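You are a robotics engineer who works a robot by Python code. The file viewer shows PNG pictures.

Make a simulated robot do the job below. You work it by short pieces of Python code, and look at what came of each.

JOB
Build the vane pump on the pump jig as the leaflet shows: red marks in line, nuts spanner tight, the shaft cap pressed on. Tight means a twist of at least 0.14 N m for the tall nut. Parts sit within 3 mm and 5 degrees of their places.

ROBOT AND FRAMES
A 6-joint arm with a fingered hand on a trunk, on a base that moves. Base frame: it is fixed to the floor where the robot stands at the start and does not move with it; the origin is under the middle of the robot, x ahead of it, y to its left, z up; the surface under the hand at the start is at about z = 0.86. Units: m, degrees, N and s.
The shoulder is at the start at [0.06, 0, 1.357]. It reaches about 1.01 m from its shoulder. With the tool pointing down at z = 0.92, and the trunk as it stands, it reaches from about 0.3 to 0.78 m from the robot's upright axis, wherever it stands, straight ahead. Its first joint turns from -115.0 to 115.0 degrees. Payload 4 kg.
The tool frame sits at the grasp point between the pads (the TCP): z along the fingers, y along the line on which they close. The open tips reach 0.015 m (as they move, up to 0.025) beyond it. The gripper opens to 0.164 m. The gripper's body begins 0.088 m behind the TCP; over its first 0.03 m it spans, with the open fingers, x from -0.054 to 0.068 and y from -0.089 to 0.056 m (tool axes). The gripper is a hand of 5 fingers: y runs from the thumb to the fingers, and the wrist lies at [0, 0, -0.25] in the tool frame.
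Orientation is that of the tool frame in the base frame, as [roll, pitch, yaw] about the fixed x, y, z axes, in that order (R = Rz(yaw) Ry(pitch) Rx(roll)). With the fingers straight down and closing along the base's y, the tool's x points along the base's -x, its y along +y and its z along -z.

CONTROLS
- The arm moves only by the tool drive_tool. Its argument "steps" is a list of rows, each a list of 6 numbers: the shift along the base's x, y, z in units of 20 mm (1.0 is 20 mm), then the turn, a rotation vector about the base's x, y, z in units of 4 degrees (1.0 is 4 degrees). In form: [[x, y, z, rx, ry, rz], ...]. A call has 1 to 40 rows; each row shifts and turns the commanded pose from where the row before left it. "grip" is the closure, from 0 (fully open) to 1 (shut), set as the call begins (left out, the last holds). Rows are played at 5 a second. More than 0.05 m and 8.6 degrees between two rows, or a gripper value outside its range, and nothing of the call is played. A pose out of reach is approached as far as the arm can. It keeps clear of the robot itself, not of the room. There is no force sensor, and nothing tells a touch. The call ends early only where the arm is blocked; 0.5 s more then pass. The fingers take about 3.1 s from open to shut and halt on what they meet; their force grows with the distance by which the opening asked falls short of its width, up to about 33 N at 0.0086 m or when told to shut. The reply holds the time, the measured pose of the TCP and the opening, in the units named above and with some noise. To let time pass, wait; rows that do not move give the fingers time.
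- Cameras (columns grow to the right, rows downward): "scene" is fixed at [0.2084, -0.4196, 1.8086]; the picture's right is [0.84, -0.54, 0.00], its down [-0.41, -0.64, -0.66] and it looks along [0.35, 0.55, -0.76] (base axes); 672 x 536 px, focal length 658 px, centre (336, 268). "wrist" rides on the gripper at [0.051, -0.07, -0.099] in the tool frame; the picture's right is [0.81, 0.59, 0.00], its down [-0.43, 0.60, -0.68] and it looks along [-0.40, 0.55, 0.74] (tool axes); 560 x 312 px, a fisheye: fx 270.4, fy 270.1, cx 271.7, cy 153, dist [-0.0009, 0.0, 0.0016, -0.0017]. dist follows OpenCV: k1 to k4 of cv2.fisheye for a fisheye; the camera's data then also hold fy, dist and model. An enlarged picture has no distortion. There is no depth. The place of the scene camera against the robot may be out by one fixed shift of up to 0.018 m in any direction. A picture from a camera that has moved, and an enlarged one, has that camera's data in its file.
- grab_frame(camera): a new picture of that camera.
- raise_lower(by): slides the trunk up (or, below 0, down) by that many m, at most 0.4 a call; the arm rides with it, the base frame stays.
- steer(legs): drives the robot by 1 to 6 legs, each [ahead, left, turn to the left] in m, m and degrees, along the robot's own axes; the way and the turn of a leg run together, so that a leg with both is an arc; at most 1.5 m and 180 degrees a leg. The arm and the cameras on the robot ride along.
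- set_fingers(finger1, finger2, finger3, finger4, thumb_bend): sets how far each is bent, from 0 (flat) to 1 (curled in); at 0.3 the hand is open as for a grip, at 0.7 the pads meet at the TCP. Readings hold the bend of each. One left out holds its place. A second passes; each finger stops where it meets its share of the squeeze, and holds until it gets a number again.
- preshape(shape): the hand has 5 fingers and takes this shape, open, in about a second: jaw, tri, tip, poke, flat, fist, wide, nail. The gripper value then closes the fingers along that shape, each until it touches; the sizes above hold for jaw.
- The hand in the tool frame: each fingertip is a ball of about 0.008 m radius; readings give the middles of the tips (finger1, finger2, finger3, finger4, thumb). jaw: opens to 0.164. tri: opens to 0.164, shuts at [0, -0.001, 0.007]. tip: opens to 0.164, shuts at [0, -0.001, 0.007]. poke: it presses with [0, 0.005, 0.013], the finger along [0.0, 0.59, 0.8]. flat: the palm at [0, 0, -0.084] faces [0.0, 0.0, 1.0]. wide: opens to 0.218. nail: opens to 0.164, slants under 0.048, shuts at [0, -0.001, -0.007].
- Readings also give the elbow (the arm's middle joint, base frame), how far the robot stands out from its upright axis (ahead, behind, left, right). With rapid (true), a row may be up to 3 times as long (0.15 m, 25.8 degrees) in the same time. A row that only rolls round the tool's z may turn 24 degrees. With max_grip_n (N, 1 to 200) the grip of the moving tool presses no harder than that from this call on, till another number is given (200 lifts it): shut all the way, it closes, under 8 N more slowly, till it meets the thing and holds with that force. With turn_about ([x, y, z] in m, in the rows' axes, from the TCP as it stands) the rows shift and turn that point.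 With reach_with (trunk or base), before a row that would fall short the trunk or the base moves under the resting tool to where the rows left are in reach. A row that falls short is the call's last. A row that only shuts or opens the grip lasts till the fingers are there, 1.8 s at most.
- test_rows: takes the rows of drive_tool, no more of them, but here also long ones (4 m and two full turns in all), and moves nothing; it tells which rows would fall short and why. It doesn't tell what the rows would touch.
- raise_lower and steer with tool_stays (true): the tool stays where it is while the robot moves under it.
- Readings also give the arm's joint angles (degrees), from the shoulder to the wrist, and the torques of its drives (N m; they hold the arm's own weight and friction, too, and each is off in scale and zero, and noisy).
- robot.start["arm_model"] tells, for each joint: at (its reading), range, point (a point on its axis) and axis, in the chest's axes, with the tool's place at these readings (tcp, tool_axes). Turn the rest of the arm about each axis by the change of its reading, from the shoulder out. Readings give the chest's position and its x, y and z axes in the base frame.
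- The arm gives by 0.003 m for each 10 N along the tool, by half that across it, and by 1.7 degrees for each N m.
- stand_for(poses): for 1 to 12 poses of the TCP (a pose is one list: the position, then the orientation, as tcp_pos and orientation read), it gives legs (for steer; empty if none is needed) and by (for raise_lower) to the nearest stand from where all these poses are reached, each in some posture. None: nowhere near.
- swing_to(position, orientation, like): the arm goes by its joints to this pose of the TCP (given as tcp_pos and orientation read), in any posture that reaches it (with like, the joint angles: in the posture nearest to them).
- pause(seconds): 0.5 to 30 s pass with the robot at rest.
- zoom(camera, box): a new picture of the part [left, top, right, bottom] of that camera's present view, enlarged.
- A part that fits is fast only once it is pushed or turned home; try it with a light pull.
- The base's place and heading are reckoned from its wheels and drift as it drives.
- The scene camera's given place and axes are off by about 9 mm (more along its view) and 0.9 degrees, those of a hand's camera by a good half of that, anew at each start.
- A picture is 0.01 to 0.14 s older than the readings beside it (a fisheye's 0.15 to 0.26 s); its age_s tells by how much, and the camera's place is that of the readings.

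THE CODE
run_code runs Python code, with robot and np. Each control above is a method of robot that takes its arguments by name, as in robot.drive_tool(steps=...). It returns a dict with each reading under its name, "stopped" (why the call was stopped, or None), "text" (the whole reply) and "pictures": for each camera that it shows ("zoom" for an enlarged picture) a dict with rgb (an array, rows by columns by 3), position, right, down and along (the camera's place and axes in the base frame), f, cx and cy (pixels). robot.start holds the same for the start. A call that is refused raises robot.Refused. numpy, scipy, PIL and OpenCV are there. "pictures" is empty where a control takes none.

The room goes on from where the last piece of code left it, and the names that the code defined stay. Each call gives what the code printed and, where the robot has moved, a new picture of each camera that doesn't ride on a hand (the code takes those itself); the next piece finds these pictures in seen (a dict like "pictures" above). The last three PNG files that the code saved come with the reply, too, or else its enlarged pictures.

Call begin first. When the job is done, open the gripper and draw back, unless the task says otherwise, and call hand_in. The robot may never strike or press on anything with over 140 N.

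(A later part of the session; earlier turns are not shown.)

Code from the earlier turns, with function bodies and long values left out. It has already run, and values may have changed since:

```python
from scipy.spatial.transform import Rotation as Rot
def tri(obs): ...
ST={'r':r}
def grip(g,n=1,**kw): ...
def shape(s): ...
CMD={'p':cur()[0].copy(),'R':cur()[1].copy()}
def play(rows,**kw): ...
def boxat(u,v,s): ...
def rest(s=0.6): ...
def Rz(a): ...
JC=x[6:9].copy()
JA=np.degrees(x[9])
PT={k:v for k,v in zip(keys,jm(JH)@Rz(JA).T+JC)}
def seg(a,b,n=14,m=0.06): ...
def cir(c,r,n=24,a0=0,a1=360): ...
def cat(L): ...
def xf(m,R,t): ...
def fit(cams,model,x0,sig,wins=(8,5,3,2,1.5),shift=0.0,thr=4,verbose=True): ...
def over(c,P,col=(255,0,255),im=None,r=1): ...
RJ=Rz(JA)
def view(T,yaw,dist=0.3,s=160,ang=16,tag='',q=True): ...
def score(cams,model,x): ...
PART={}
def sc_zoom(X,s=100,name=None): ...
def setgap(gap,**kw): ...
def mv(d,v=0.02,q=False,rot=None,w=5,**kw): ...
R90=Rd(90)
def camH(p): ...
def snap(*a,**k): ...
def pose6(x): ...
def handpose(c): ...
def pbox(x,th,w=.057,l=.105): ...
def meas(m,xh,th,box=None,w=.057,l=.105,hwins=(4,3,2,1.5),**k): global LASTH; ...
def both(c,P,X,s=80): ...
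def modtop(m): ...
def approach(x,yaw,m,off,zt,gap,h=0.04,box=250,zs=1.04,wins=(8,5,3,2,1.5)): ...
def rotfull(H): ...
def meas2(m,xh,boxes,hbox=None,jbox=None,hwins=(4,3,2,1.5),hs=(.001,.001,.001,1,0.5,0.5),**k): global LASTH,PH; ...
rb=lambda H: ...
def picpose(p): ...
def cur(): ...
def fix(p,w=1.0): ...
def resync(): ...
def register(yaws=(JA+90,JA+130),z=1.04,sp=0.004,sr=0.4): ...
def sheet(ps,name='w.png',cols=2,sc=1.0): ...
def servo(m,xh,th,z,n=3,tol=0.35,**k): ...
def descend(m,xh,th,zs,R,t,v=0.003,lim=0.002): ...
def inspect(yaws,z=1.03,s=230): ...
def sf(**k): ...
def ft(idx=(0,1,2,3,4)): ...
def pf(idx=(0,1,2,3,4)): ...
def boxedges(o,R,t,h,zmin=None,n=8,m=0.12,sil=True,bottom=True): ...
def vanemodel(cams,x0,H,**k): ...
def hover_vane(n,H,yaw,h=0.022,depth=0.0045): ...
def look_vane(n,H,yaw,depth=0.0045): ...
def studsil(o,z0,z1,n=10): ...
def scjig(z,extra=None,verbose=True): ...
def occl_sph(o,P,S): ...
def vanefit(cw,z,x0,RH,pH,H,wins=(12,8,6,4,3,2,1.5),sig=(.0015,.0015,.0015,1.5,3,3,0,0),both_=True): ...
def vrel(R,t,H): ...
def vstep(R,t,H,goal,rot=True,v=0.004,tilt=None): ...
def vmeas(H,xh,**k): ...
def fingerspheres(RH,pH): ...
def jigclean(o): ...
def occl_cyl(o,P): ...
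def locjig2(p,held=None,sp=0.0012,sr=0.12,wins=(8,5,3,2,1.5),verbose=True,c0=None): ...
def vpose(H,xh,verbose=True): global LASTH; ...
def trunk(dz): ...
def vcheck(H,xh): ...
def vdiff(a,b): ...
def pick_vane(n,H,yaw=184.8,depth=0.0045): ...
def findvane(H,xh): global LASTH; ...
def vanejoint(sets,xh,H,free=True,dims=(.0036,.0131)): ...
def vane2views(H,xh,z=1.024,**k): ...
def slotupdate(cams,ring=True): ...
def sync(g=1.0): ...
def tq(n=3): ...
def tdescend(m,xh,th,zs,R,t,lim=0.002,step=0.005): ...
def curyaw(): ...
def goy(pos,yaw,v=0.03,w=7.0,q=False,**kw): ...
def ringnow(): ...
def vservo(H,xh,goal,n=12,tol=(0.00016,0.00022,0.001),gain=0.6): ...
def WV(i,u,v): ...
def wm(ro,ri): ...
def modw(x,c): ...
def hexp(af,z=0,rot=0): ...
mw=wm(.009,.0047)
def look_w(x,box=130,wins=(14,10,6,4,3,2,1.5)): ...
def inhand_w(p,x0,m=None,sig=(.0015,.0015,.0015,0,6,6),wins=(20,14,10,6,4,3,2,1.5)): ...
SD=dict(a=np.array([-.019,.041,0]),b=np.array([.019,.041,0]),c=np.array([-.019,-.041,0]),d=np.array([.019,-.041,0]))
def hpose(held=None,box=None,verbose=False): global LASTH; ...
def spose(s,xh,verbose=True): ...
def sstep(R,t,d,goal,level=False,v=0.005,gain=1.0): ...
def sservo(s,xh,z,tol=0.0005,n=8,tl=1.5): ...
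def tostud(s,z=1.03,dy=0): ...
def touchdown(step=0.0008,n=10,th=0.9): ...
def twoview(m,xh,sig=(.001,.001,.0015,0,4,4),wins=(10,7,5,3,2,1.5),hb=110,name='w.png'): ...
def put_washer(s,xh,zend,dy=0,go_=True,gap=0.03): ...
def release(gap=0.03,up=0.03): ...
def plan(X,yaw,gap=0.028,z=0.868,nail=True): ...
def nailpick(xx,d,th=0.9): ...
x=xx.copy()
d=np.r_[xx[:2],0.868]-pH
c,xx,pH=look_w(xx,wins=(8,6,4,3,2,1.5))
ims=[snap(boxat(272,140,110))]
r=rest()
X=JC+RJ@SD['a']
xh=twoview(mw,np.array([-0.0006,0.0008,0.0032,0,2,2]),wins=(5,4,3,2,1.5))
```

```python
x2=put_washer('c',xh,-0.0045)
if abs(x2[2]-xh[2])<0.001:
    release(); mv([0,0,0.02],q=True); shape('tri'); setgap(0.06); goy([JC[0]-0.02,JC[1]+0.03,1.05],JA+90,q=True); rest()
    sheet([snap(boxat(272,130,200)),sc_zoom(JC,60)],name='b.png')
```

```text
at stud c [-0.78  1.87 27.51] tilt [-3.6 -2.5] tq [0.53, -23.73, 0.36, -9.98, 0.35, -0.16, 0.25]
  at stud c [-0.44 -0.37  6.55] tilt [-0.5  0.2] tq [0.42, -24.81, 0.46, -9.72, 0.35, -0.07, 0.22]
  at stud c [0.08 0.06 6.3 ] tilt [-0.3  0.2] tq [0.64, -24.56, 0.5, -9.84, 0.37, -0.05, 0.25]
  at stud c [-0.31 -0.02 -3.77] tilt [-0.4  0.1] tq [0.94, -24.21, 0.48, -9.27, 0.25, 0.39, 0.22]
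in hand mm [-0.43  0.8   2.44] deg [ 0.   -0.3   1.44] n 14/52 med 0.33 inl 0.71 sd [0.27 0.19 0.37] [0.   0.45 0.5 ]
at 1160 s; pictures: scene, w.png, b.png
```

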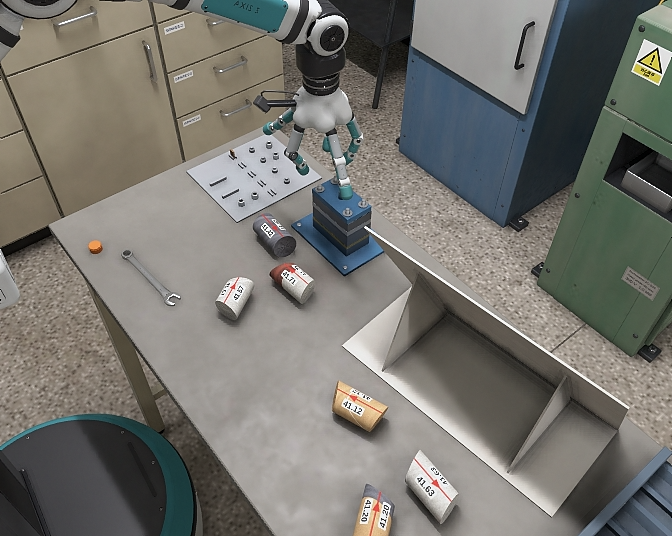

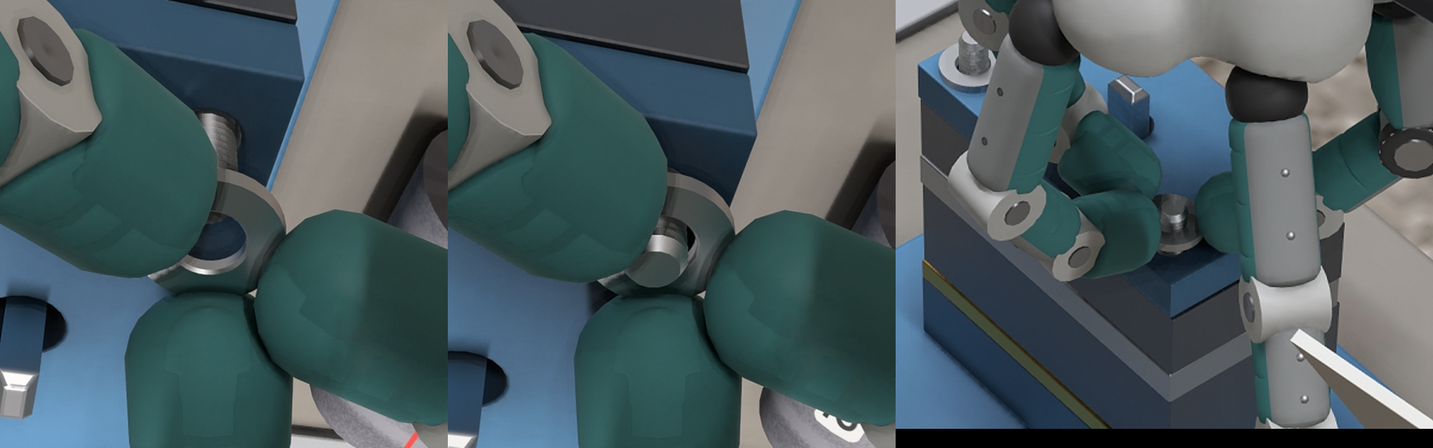

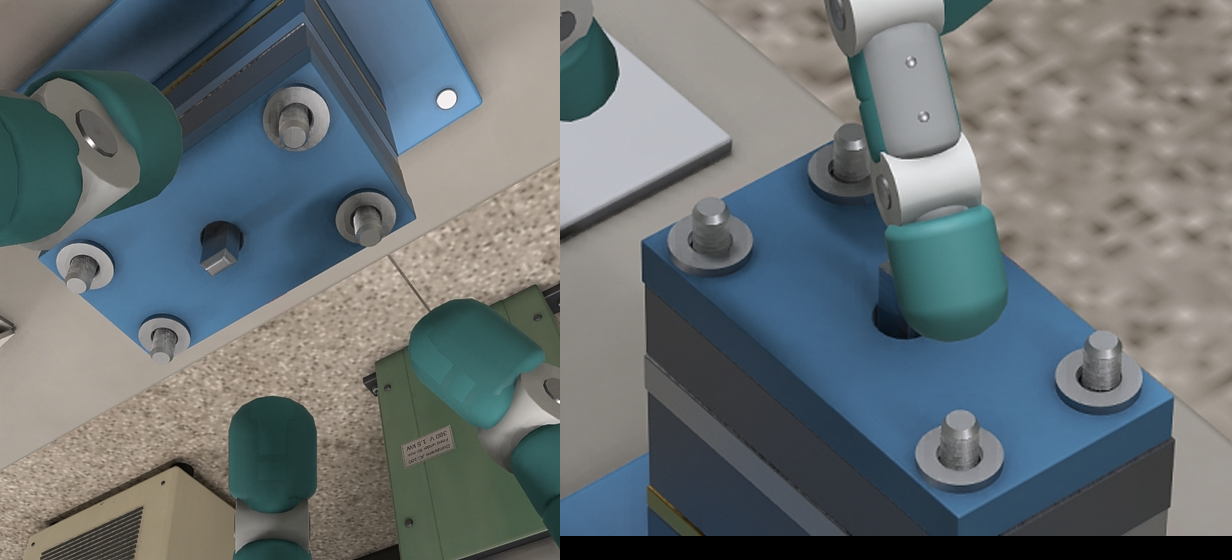

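```python
goy([0.66,0.48,1.05],90,q=True)
Nc=(PT['n1']+PT['n2'])/2; nv=[view(Nc,yaw,0.18,130,10) for yaw in (130,40,-30)]
sheet(nv,cols=3)
```

```text
at 1171 s; pictures: scene, w.png
```

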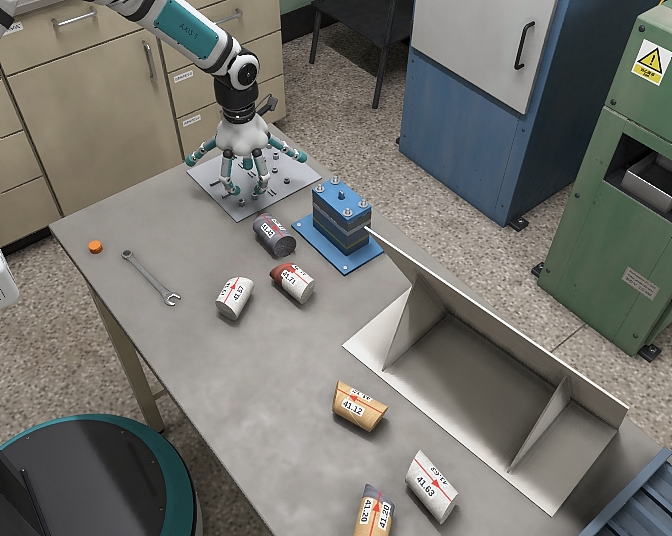

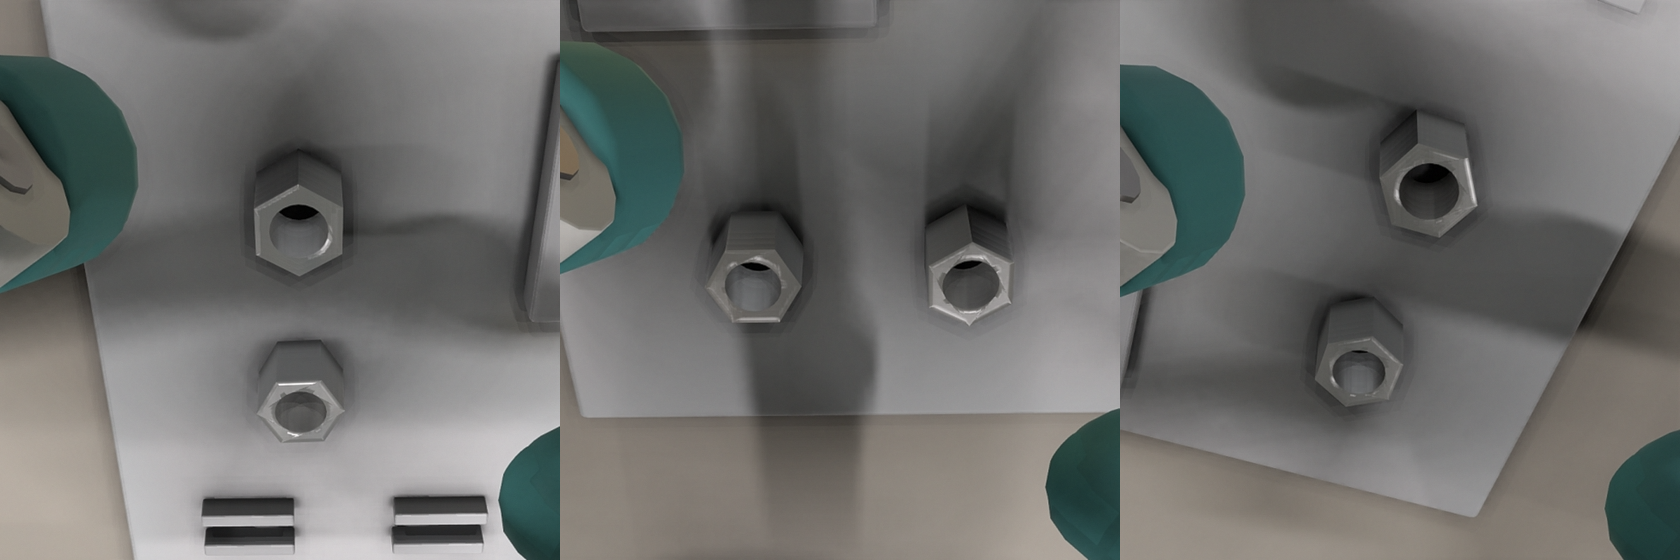

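```python
def nutunit(o,R,t,af=.013,H=.012,bottom=True,vert=True):
    "unit model (hex af=1, z from 0 to -1) of the edges seen from o; flat normals at 0,60,.. deg"
    a=(o-t)@R; V=[np.array(v) for v in hexp(1,0,30)]; L=[]; fv=[]
    for k in range(6):
        n=np.array([np.cos(np.radians(60*k)),np.sin(np.radians(60*k)),0]); fv.append(a@n>af/2+0.004)
    for k in range(6):
        A,B=V[(k-1)%6],V[k]; L.append(seg(A,B,6,0.2))
        if bottom and fv[k]: L.append(seg(A-[0,0,1],B-[0,0,1],5,0.2))
        if vert and fv[k]!=fv[(k+1)%6]: L.append(seg(B,B-[0,0,1],7,0.15))
    return cat(L)
def nutmodel(cams,x0,**k):
    R,t=pose6(x0); U={id(c['rgb']):nutunit(c['position'],R,t,**k) for c in cams}
    def mod(x,c):
        P,Tn=U[id(c['rgb'])]; af,H,rb=x[6:9] if len(x)>6 else NUT
        return xf(cat([(P*[af,af,H],Tn),cir((0,0,0),rb,20)]),*pose6(x))
    return mod
def nutfit(cams,X,free=False,shift=0.0005,sz=0.001,wins=(6,4,3,2,1.5),angs=None,sxy=0.002,**k):
    best=None; dims=list(NUT)
    for ang in (np.arange(0,60,6) if angs is None else angs):
        x0=np.array([*X,ang,0,0,*dims]); s=score(cams,nutmodel(cams,x0,**k),x0)
        if best is None or s>best[0]: best=(s,x0)
    x=best[1]
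    for it in range(2):
        mod=nutmodel(cams,x,**k); x,inf=fit(cams,mod,x,[sxy,sxy,sz,5,0,0]+([.0005,.001,.0005] if free else [0,0,0]),wins=wins,shift=shift,thr=3,verbose=(it==1))
    return x,inf,mod
NUT=(.013,.012,.0045)
def NV(i,u,v): return (nv[i],u-560*i,v)
ims=[c['rgb'].copy() for c in nv]
for n,o in dict(n1=[(0,300,232),(1,753,286),(2,1358,372)],n2=[(0,300,411),(1,970,284),(2,1429,190)]).items():
    X,e=tri([NV(*q) for q in o]); x,inf,mod=nutfit(nv,X,True); PART[n]=x
    for i,c in enumerate(inf['cams']): ims[i]=over(c,mod(x,c)[0],im=ims[i],r=0.6)
sheet([i[100:460,100:460] for i in ims],cols=3,sc=1.3)
```

```text
fit [ 0.6049  0.4991  0.8776 34.9416  0.      0.      0.013   0.012   0.0044] n 218/250 med 0.17 inl 0.92
fit [0.6385 0.5019 0.8777 6.6496 0.     0.     0.013  0.0121 0.0044] n 215/255 med 0.18 inl 0.87
at 1171 s; pictures: w.png
```

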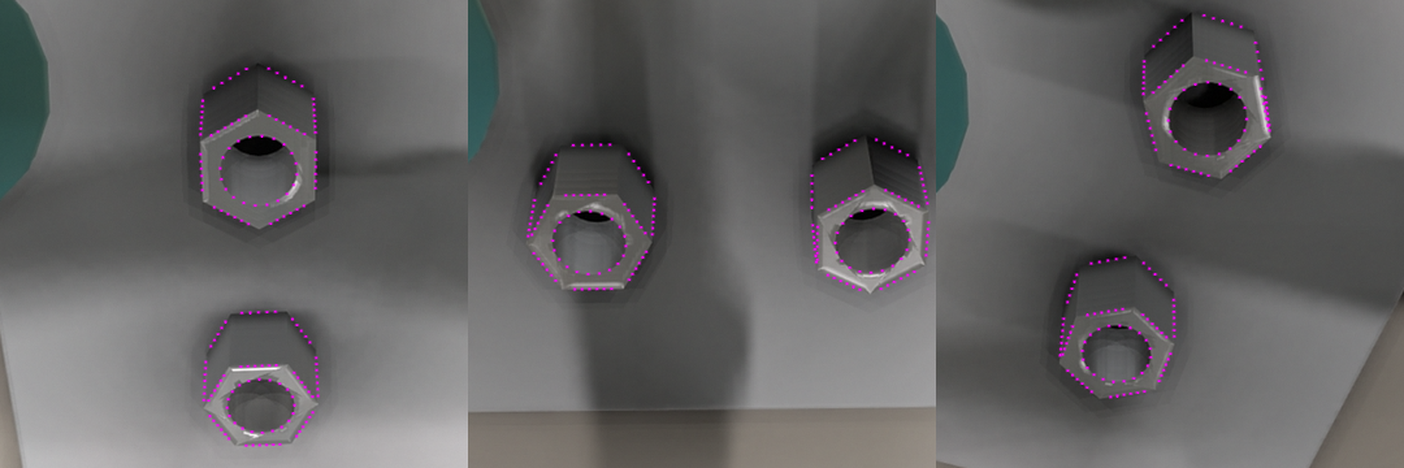

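```python
NUT=(.013,.012,.0044)
def look_n(x,box=130,wins=(12,8,6,4,3,2,1.5)):
    rest(); c=fix(snap(boxat(272,130,box))); x=np.array(x[:6]); mod=nutmodel([c],x); xx,inf=fit([c],mod,x,[.002,.002,.0004,3,0,0],wins=wins,thr=3); return c,xx,handpose(c)[1],mod
def pick_nut(n,yaw,depth=0.003,F=10):
    x=PART[n]; goy([x[0],x[1],max(0.95,CMD['p'][2])],yaw,q=True); setgap(0.030)
    goy([x[0],x[1],0.902],yaw,v=0.015,q=True)
    c,xx,pH,mod=look_n(x); d=np.r_[xx[:2],xx[2]-depth+0.0062]-pH; print(d*1000); assert np.hypot(*d[:2])<0.005
    mv(d+[0,0,0.002],v=0.005,q=True); c,xx,pH,mod=look_n(xx,wins=(8,6,4,3,2,1.5)); d=np.r_[xx[:2],xx[2]-depth+0.0062]-pH; print(d*1000)
    if np.hypot(*d[:2])>0.0009: mv(np.r_[d[:2],0],q=True)
    trunk(d[2]); r=grip(1.0,n=4,max_grip_n=F); rest(0.8); print(r['finger_gap']); pf()
    mv([0,0,0.008],v=0.004,q=True); rest(); trunk(-d[2]); return over(c,mod(xx,c)[0],r=0.6),xx
def inhand_n(p,xh,sig=(.001,.001,.001,4,4,4),wins=(14,10,6,4,3,2,1.5)):
    c=camH(p); mod=nutmodel([c],xh); x,inf=fit([c],mod,xh,sig,wins=wins,thr=3,verbose=False)
    print('nut in hand',(x[:3]*1000).round(2),x[3:].round(1),'n %d/%d med %.2f inl %.2f'%(inf['n'],inf['tot'],inf['med'],inf['inl']),(inf['sd'][:3]*1000).round(2)); return x,over(c,mod(x,c)[0],r=0.7)
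im0,xx=pick_nut('n2',6.6)
p=snap(boxat(272,140,100)); xh,im1=inhand_n(p,np.array([0,0,-0.003,xx[3]-(6.6-90),0,0]))
sf(finger1=0.0,finger4=0.0); r=rest(1.0); pf(); print(r['finger_gap'])
p=snap(boxat(272,140,100)); xh,im2=inhand_n(p,xh)
sheet([im0,im1,im2],cols=3)
```

```text
fit [0.639  0.5018 0.8776 6.4971 0.     0.    ] n 80/85 med 0.15 inl 1.00
[  1.3178   0.2626 -21.413 ]
fit [0.6382 0.5006 0.8771 6.7038 0.     0.    ] n 49/85 med 0.30 inl 0.69
[ 0.2987 -1.8362 -2.3282]
0.0104
bend [0.27, 0.69, 0.68, 0.2, 0.67] [ 88.8 -29.5   5.6] [6.7 9.3 6.6] [-6.7  9.7  5.6] [-95.2 -31.6   2.1] [ -0.1 -13.    6. ]
nut in hand [-0.94 -0.21 -2.73] [91.1 -0.1 -3.7] n 31/85 med 0.12 inl 0.97 [0.08 0.07 0.13]
bend [0.14, 0.68, 0.67, 0.14, 0.67] [104.6 -34.9  -4.5] [ 5.8 10.4  5.7] [-8.1  9.9  7.5] [-104.6  -33.9   -5.1] [ -0.1 -13.    6. ]
0.092
nut in hand [-0.27 -0.43 -2.89] [91.7  1.5 -3.6] n 36/85 med 0.10 inl 0.94 [0.08 0.06 0.13]
at 1186 s; pictures: scene, w.png
```

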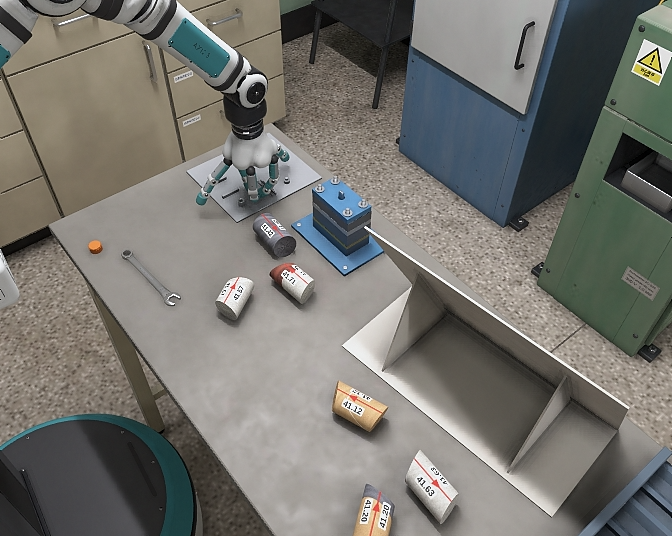

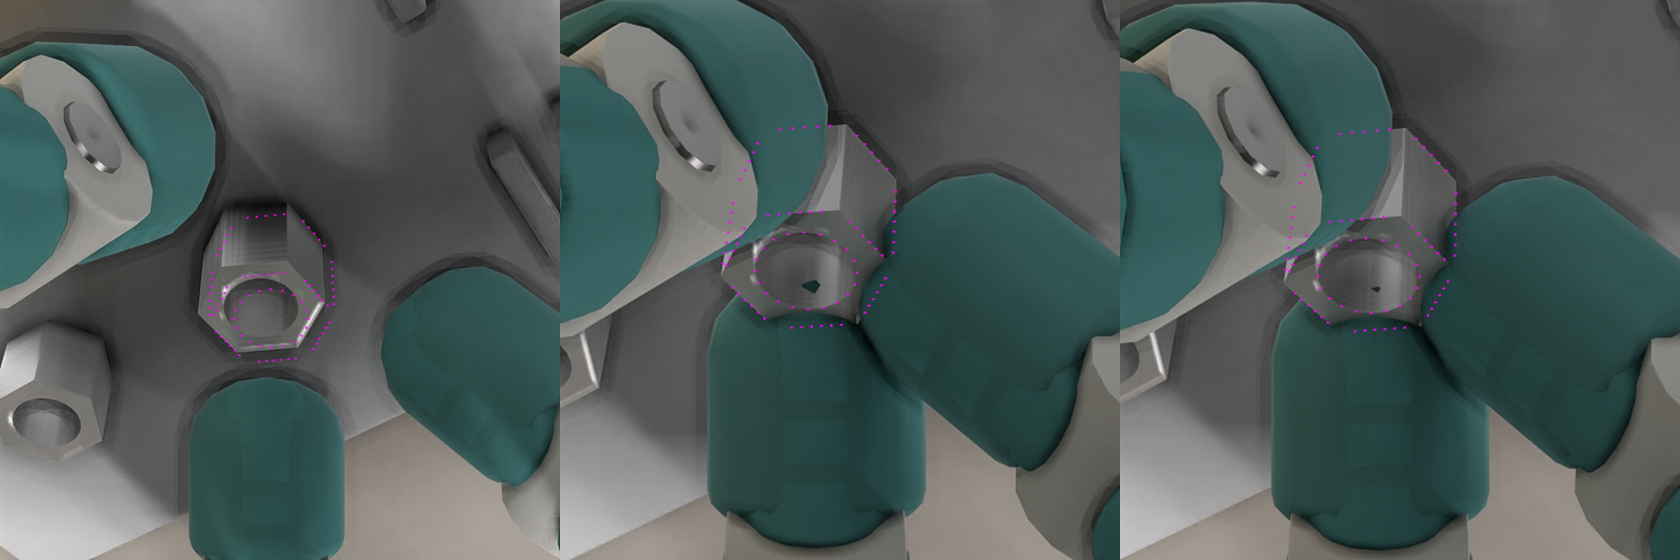

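```python
mv([0,0,1.03-CMD['p'][2]],v=0.012,q=True); X=JC+RJ@SD['c']
goy([JC[0]-0.02,JC[1]+0.04,1.03],98,v=0.02,q=True); goy([X[0],X[1],1.025],240,q=True); rest(); pf()
p=snap(boxat(272,140,100)); xh,im1=inhand_n(p,xh,wins=(8,6,4,3,2,1.5))
R,t,d,a=sservo('c',xh,0.015,tl=1.0,tol=0.0004)
p=snap(boxat(272,140,100)); xh2,im1=inhand_n(p,xh,wins=(6,4,3,2,1.5)); c=ST['cj']
z=sc_zoom(t,60); x0=np.r_[t,Rot.from_matrix(R).as_euler('ZYX',degrees=True)[[0,2,1]]]
sheet([im1,over(c,c['vis'],r=0.6),over(z,nutmodel([z],x0)(x0,z)[0],r=0.6)],cols=3)
```

```text
bend [0.14, 0.69, 0.67, 0.14, 0.67] [104.6 -34.9  -4.5] [ 5.8 10.4  5.7] [-8.6 10.8  6.9] [-104.6  -33.9   -5.1] [  0.5 -11.6   6.3]
nut in hand [-0.12 -1.24 -3.02] [96.5  1.6 -5.8] n 33/85 med 0.08 inl 0.97 [0.08 0.06 0.13]
  at stud c [-0.01  2.86 41.24] tilt [-5.4  1.5] tq [0.62, -23.77, 0.49, -10.31, 0.37, -0.14, 0.24]
  at stud c [-0.62  1.1  15.56] tilt [-0.4  0.3] tq [0.66, -23.95, 0.42, -9.7, 0.39, -0.2, 0.21]
  at stud c [ 0.36 -0.1  15.25] tilt [-0.4  0.3] tq [0.59, -24.21, 0.51, -9.82, 0.45, -0.14, 0.23]
nut in hand [-0.14 -1.27 -3.02] [97.   1.4 -6. ] n 33/85 med 0.10 inl 0.94 [0.08 0.06 0.13]
at 1201 s; pictures: scene, w.png
```

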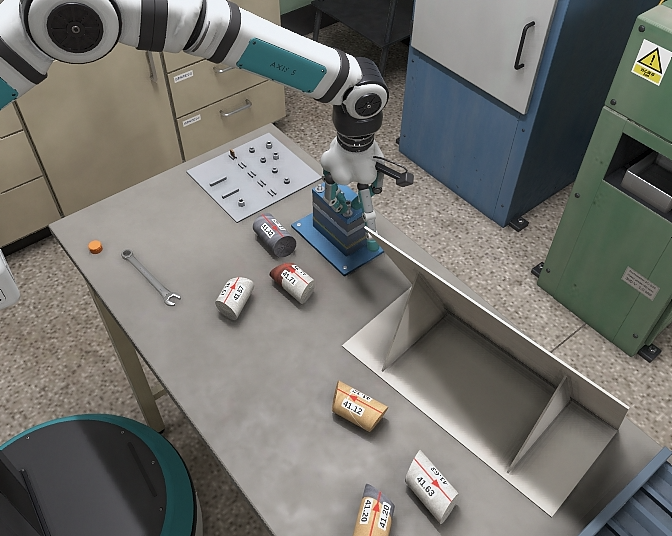

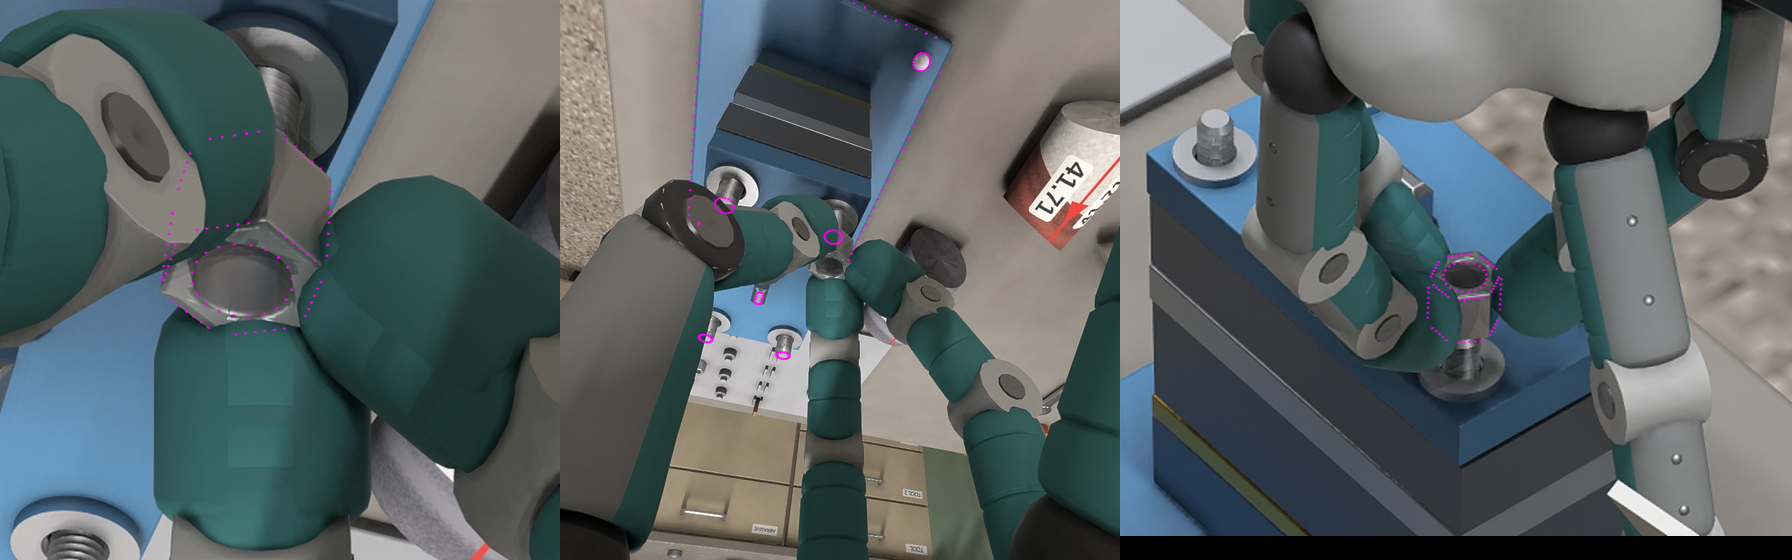

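```python
xh=xh2.copy(); t0=tq(3); ST['dz']=0
for i in range(7):
    dz=-0.002 if i==0 else -0.001; trunk(dz); ST['dz']-=dz; t1=tq(2); p=snap(boxat(272,140,100)); x2,im1=inhand_n(p,xh,wins=(6,4,3,2,1.5)); R,t,d,a=spose('c',x2,False); print('   top',(d*1000).round(2),a.round(1),'dJ',(t1-t0).round(2))
    if t1[1]-t0[1]>0.9: break
sheet([im1,sc_zoom(t,50)])
```

```text
nut in hand [-0.06 -1.3  -3.08] [96.6  1.8 -6. ] n 32/85 med 0.10 inl 0.94 [0.08 0.07 0.14]
   top [-0.23 -0.12 12.79] [-0.6  0.2] dJ [ 0.16 -0.07 -0.19 -0.01  0.01 -0.01  0.04]
nut in hand [-0.1  -1.28 -3.04] [96.9  1.6 -6. ] n 31/85 med 0.10 inl 0.97 [0.08 0.06 0.13]
   top [-0.11  0.15 11.79] [-0.7  0.4] dJ [ 0.03 -0.23 -0.05  0.05  0.01 -0.01  0.  ]
nut in hand [-0.01 -1.35 -3.17] [96.8  1.8 -5.7] n 35/85 med 0.13 inl 0.97 [0.08 0.06 0.13]
   top [-0.03 -0.85 13.08] [-0.3  0.4] dJ [ 0.22 -0.15 -0.28  0.   -0.04  0.    0.  ]
nut in hand [-0.04 -1.34 -3.14] [96.9  1.5 -6.1] n 35/85 med 0.11 inl 0.97 [0.08 0.06 0.13]
   top [ 0.12 -0.38 12.2 ] [-0.6  0.7] dJ [ 0.17 -0.23  0.06  0.11  0.01 -0.05  0.  ]
nut in hand [-0.04 -1.35 -3.15] [97.   1.4 -6.1] n 35/85 med 0.12 inl 0.97 [0.08 0.06 0.13]
   top [-0.11  0.13  8.64] [-0.6  0.6] dJ [ 0.17 -0.29 -0.16 -0.1   0.01  0.    0.  ]
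nut in hand [-0.08 -1.38 -3.13] [97.   1.8 -5.4] n 33/85 med 0.15 inl 0.91 [0.09 0.07 0.14]
   top [ 0.12 -0.58  9.95] [-0.1 -0.1] dJ [ 0.27 -0.17 -0.06  0.13 -0.07  0.04  0.03]
nut in hand [ 1.25 -2.35 -5.01] [99.1 -2.3 -6.1] n 29/85 med 0.12 inl 0.76 [0.11 0.09 0.2 ]
   top [-0.27  1.63  6.96] [0.9 3.7] dJ [ 0.62 -0.53  0.08  0.2  -0.19  0.25 -0.01]
at 1218 s; pictures: scene, w.png
```

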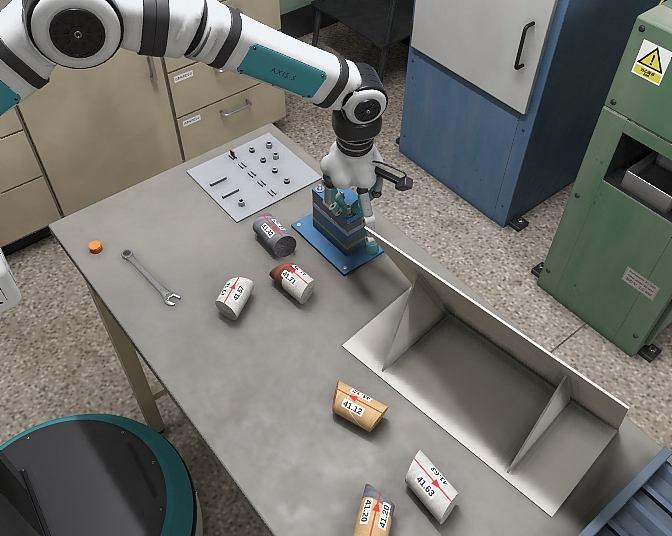

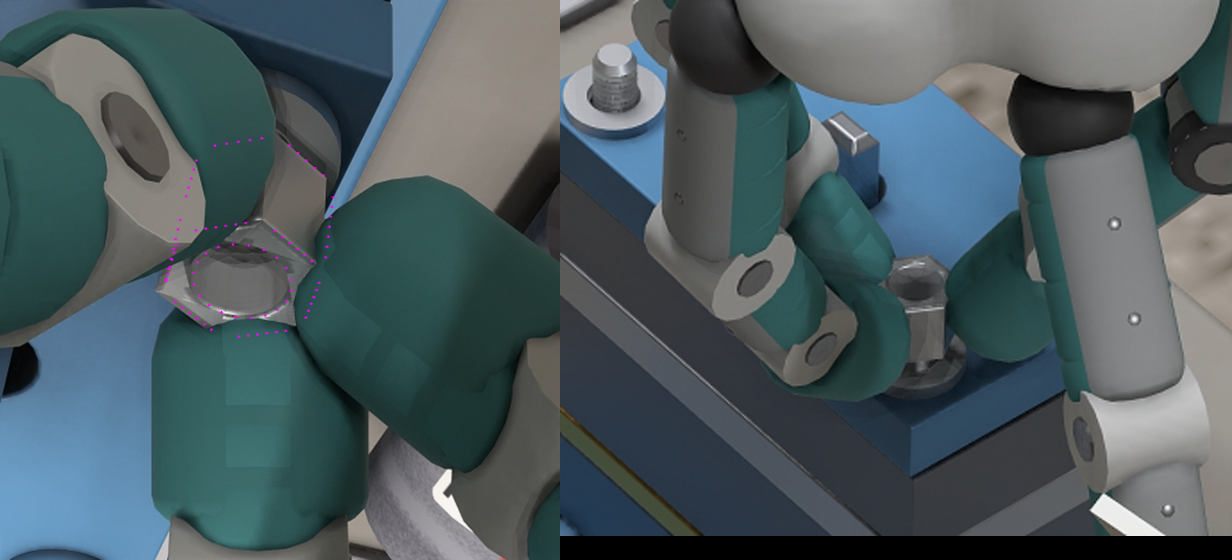

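```python
import inspect
rest()
Xc=JC+RJ@SD['c']
z=sc_zoom(Xc,90,'a.png')
p=snap(boxat(272,140,130)); p2=snap()
sheet([p,p2],'b.png')
print(xh, CMD, ST['dz'])
```

```text
[-0.0001 -0.0013 -0.003  97.0074  1.4022 -6.0131] {'p': array([0.7109, 0.268 , 0.9902]), 'R': array([[-0.4992, -0.8663,  0.0181],
       [-0.8615,  0.4984,  0.0967],
       [-0.0928,  0.0326, -0.9952]])} 0.008
at 1219 s; pictures: scene, a.png, b.png
```

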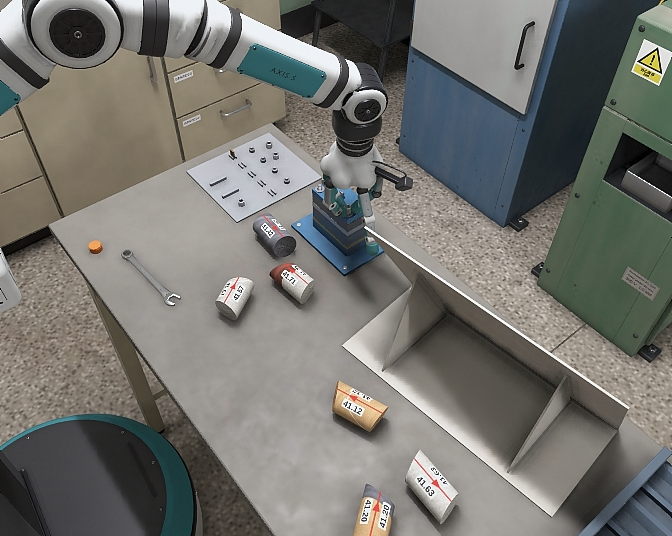

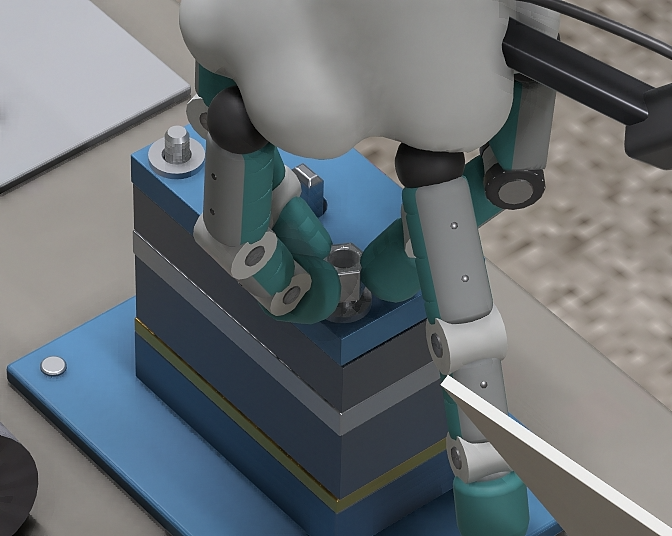

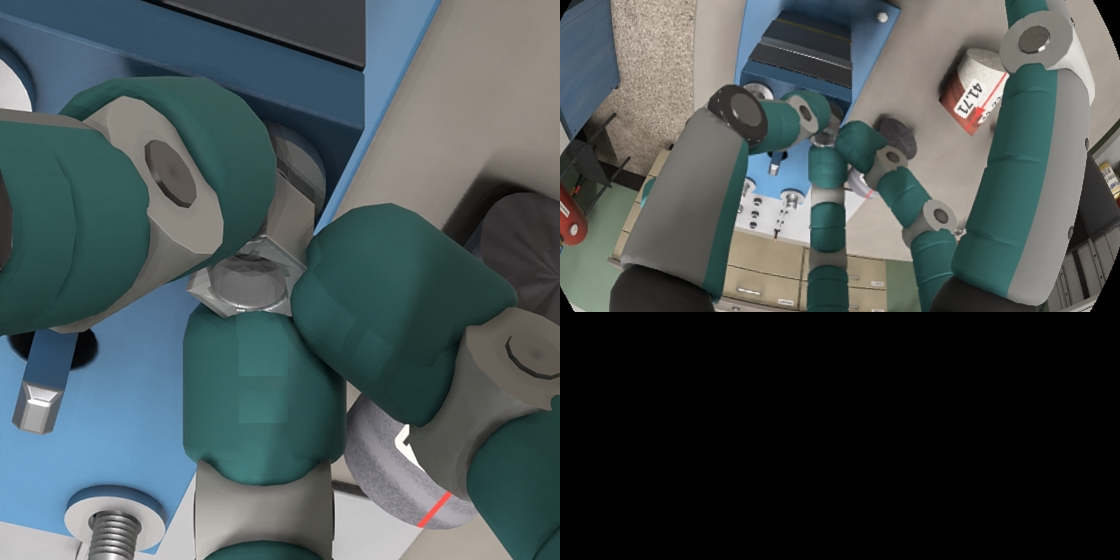

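```python
t0=tq(4); print(t0)
for i in range(4):
    trunk(-0.0007); ST['dz']+=0.0007; t1=tq(3); print(i,ST['r']['tcp_pos'],(t1-t0).round(2),np.array(ST['r']['fingertips'])[[1,2,4]].round(4).tolist())
    if t1[1]-t0[1]>1.0: break
p=snap(boxat(272,140,130)); xh2,im=inhand_n(p,xh)
z=sc_zoom(Xc,90)
sheet([im,z],'b.png')
```

```text
[  1.12 -24.34   0.44  -9.61   0.24   0.15   0.22]
0 [0.7094, 0.2699, 0.9909] [ 0.09 -0.12 -0.01  0.07  0.02 -0.02  0.  ] [[0.0062, 0.0088, 0.0059], [-0.0086, 0.0108, 0.0069], [0.0005, -0.0116, 0.0063]]
1 [0.7094, 0.2699, 0.9904] [-0.39  1.82  0.12  1.07  0.04 -0.05 -0.02] [[0.0062, 0.0088, 0.0059], [-0.0086, 0.0108, 0.0069], [0.0005, -0.0116, 0.0063]]
nut in hand [ 0.93 -2.23 -4.09] [99.9 -3.6 -5.8] n 26/85 med 0.17 inl 0.81 [0.18 0.14 0.28]
at 1225 s; pictures: scene, b.png
```

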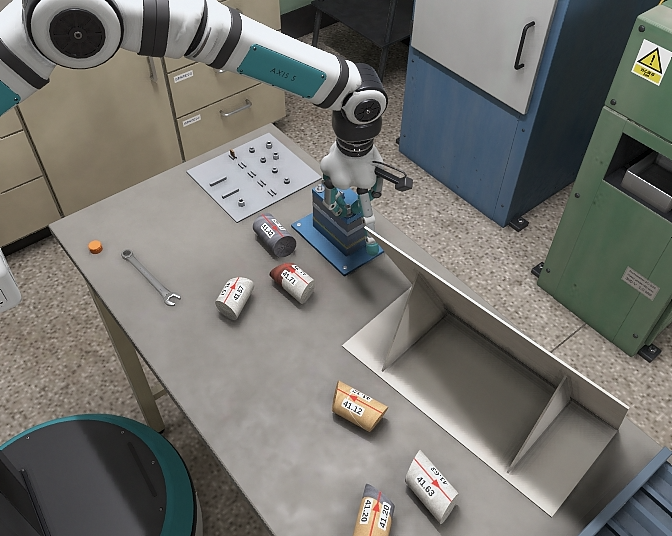

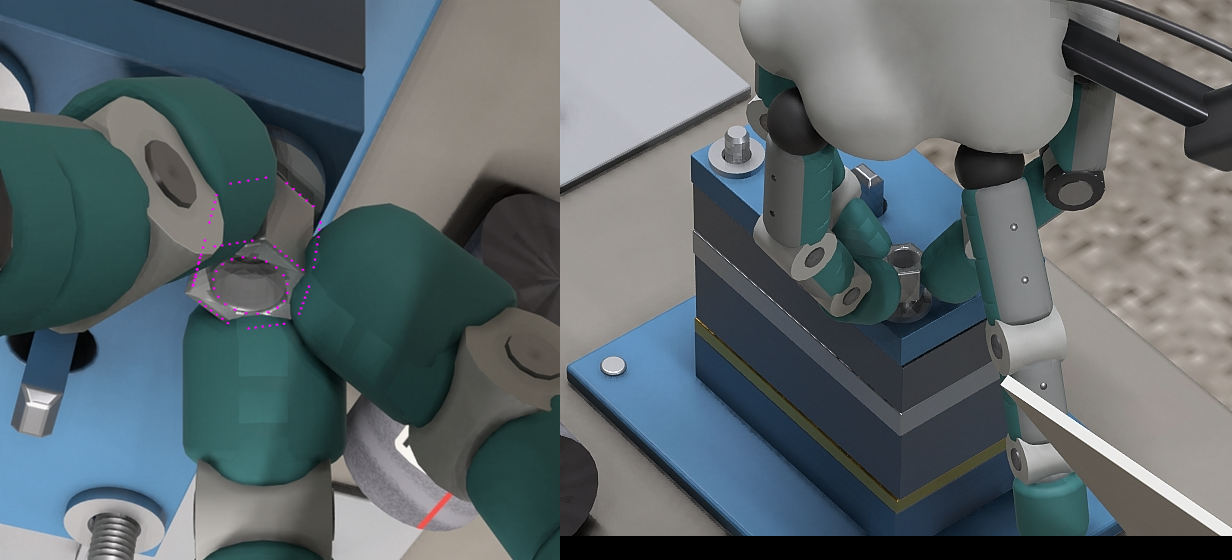

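```python
def turn(dy,off=(0,0,0),dz=0.0,w=6.0):
    # turn about the vertical through the point 'off' (hand frame H), dz = total sink
    n=max(1,int(np.ceil(abs(dy)/w))); RH=CMD['R']@R90.T; o=RH@np.array(off,float); rows=[]
    for i in range(n):
        o2=Rz(dy/n)@o; d=o-o2+np.array([0,0,dz/n]); o=o2; rows.append([*(d/0.02),0,0,dy/n/4])
    return play(rows)
print(np.round(R90,2), np.round(CMD['R']@R90.T,2))
T0=t0.copy()
for i in range(3):
    r=turn(-30,off=(0,-0.0013,-0.008)); t1=tq(2); print(curyaw(),ST['r']['tcp_pos'],(t1-T0).round(2),np.array(ST['r']['fingertips'])[[1,2,4]].round(4).tolist())
p=snap(boxat(272,140,130)); z=sc_zoom(Xc,90)
sheet([p,z],'b.png')
```

```text
[[ 0.  1.  0.]
 [ 1. -0. -0.]
 [ 0.  0. -1.]] [[-0.87 -0.5  -0.02]
 [ 0.5  -0.86 -0.1 ]
 [ 0.03 -0.09  1.  ]]
209.9126793002847 [0.71, 0.271, 0.9897] [-1.22  1.14 -0.07 -0.29  0.38 -0.45 -0.01] [[0.007, 0.0087, 0.0059], [-0.0066, 0.0112, 0.0064], [0.0005, -0.0116, 0.0063]]
179.9126793002847 [0.7078, 0.2723, 0.9902] [ 0.48  1.52  0.06  0.25 -0.15 -0.27  0.  ] [[0.0061, 0.0088, 0.0063], [-0.0066, 0.0112, 0.0064], [0.0005, -0.0116, 0.0063]]
149.91267930028468 [0.7083, 0.2727, 0.9906] [ 0.03  2.66  0.04  1.17 -0.1  -0.19  0.  ] [[0.0063, 0.0088, 0.0061], [-0.0066, 0.0112, 0.0064], [0.0005, -0.0116, 0.0063]]
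at 1232 s; pictures: scene, b.png
```

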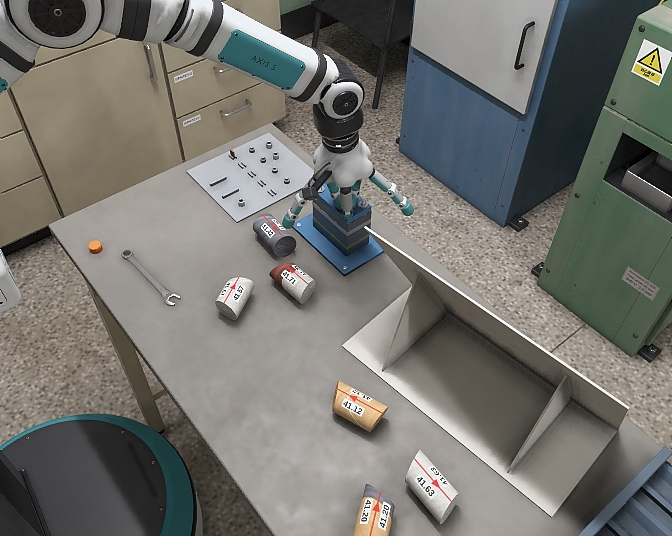

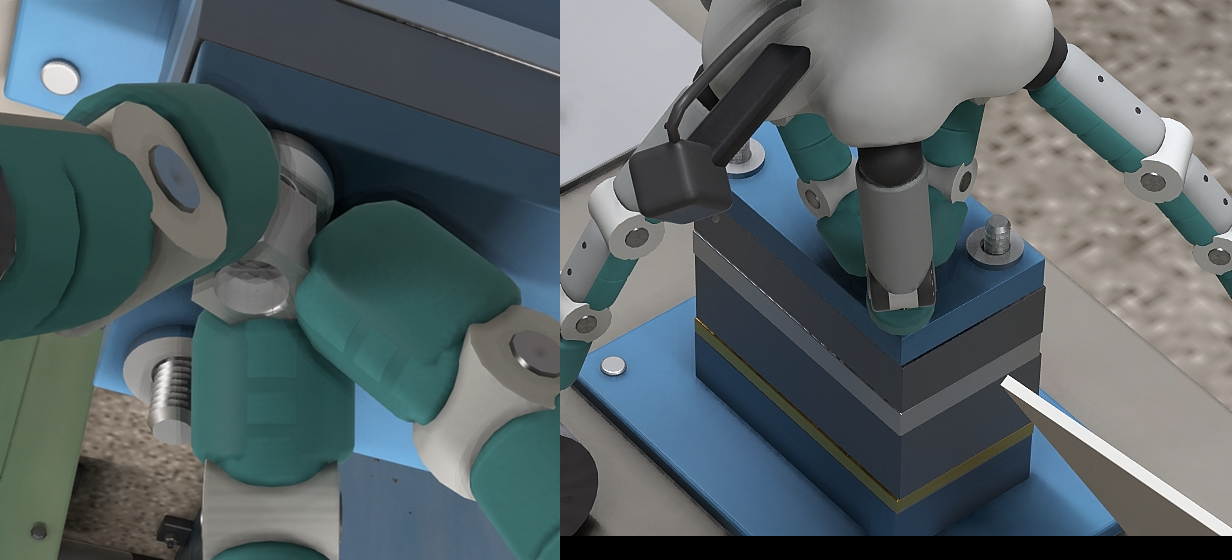

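```python
ims=[]
for i in range(4):
    r=turn(-45,off=(0,-0.0013,-0.008)); t1=tq(2); print(round(curyaw()),ST['r']['tcp_pos'],(t1-T0).round(2),np.array(ST['r']['fingertips'])[[1,2,4]].round(4).tolist(),ST['r']['joint angles'][-1])
    ims.append(snap(boxat(272,140,130)))
    if abs(t1[6]-T0[6])>0.1: break
z=sc_zoom(Xc,90,'a.png')
sheet(ims,'b.png',cols=4,sc=0.8)
```

```text
105 [0.709, 0.2746, 0.9889] [ 0.38  0.99 -0.06 -0.58 -0.27 -0.65  0.  ] [[0.0063, 0.0088, 0.0061], [-0.0072, 0.0111, 0.0083], [0.0005, -0.0116, 0.0063]] -22.3
60 [0.7119, 0.275, 0.99] [ 0.2  -0.01 -0.04  0.07 -0.26 -0.27  0.02] [[0.0063, 0.0088, 0.0061], [-0.0079, 0.0112, 0.0072], [0.0005, -0.0116, 0.0063]] 24.7
15 [0.7118, 0.2739, 0.9891] [ 0.52 -0.2  -0.06  0.55 -0.24  0.49  0.01] [[0.0063, 0.0088, 0.0061], [-0.0079, 0.0112, 0.0072], [0.0005, -0.0116, 0.0063]] 67.4
-30 [0.7125, 0.2717, 0.9901] [ 1.05 -0.54 -0.06  0.33 -0.4   0.41 -0.02] [[0.0063, 0.0088, 0.0061], [-0.0079, 0.0112, 0.0072], [0.0005, -0.0116, 0.0063]] 108.6
at 1243 s; pictures: scene, a.png, b.png
```

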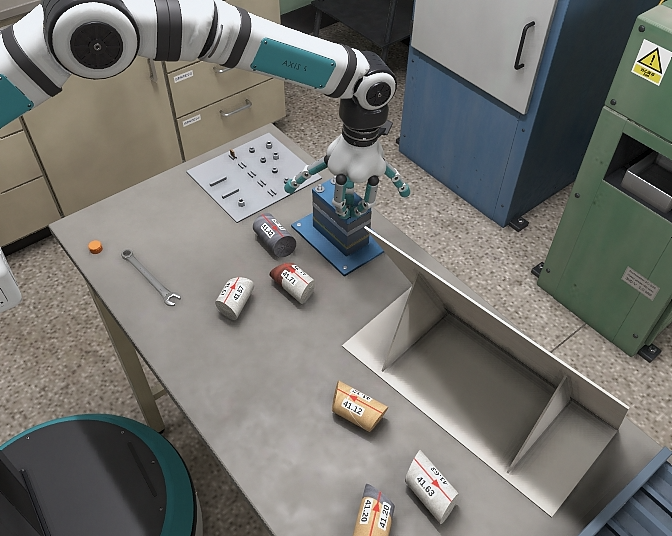

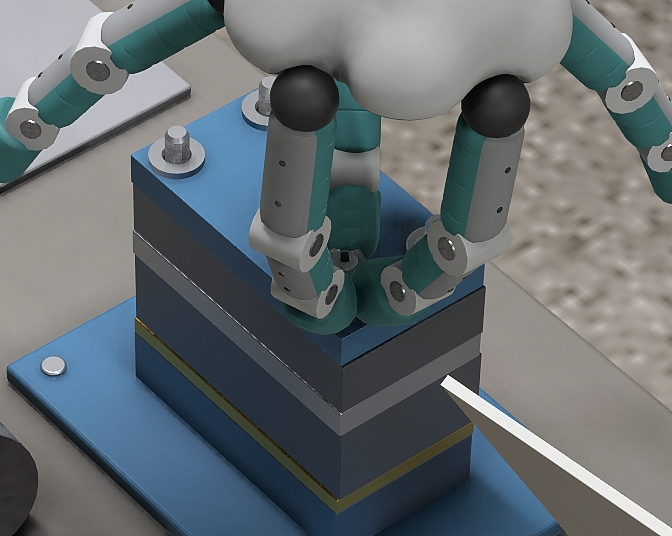

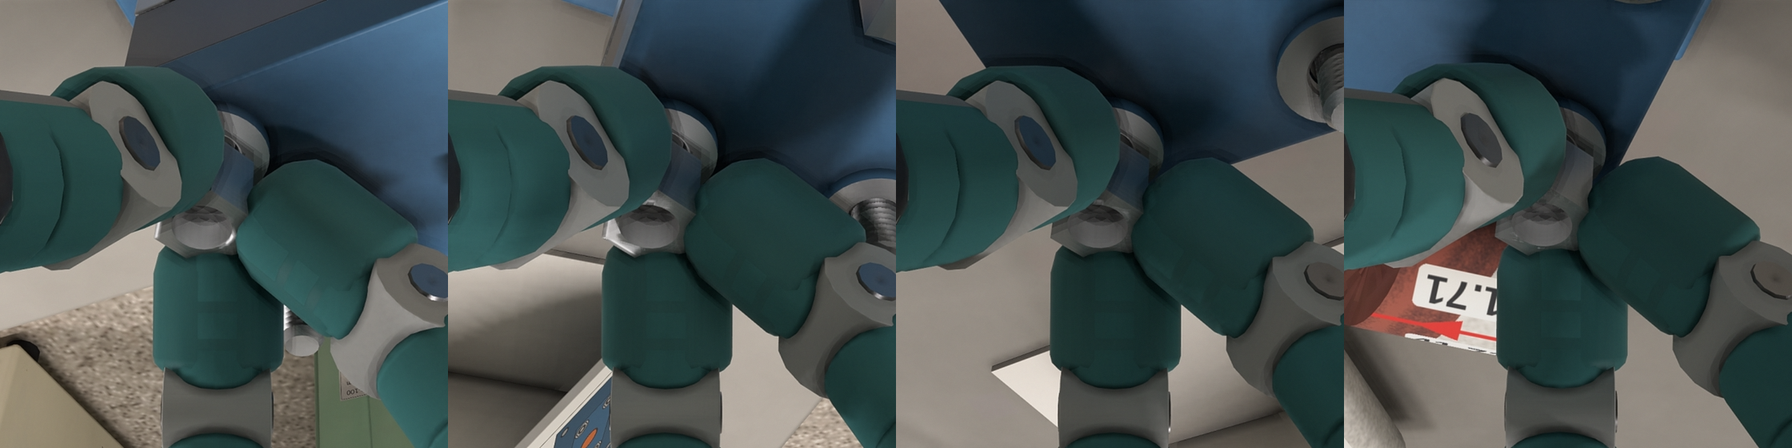

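```python
r=turn(-40,off=(0,-0.0013,-0.008),dz=-0.0004); t1=tq(2); print(round(curyaw()),ST['r']['tcp_pos'],(t1-T0).round(2),ST['r']['joint angles'][-1])
r=sf(finger2=0.6,finger3=0.6,thumb_bend=0.6); print(r['bend'],r['fingertips'])
rest(); trunk(ST['dz']); ST['dz']=0; mv([0,0,0.02],v=0.01,q=True)
shape('tri'); setgap(0.045)
goy([Xc[0],Xc[1],1.02],98,q=True); rest()
p=snap(boxat(272,130,160)); z=sc_zoom(Xc,90)
sheet([p,z],'b.png')
```

```text
-70 [0.7124, 0.27, 0.9904] [-1.84 -0.08 -0.02 -0.52  0.62 -0.3   0.  ] 145.4
[0.0, 0.65, 0.63, 0.02, 0.6] [[0.112, -0.0361, -0.0105], [0.0126, 0.0153, 0.0049], [-0.0118, 0.0171, 0.007], [-0.1115, -0.0363, -0.0105], [-0.0001, -0.0262, 0.0055]]
at 1259 s; pictures: scene, b.png
```

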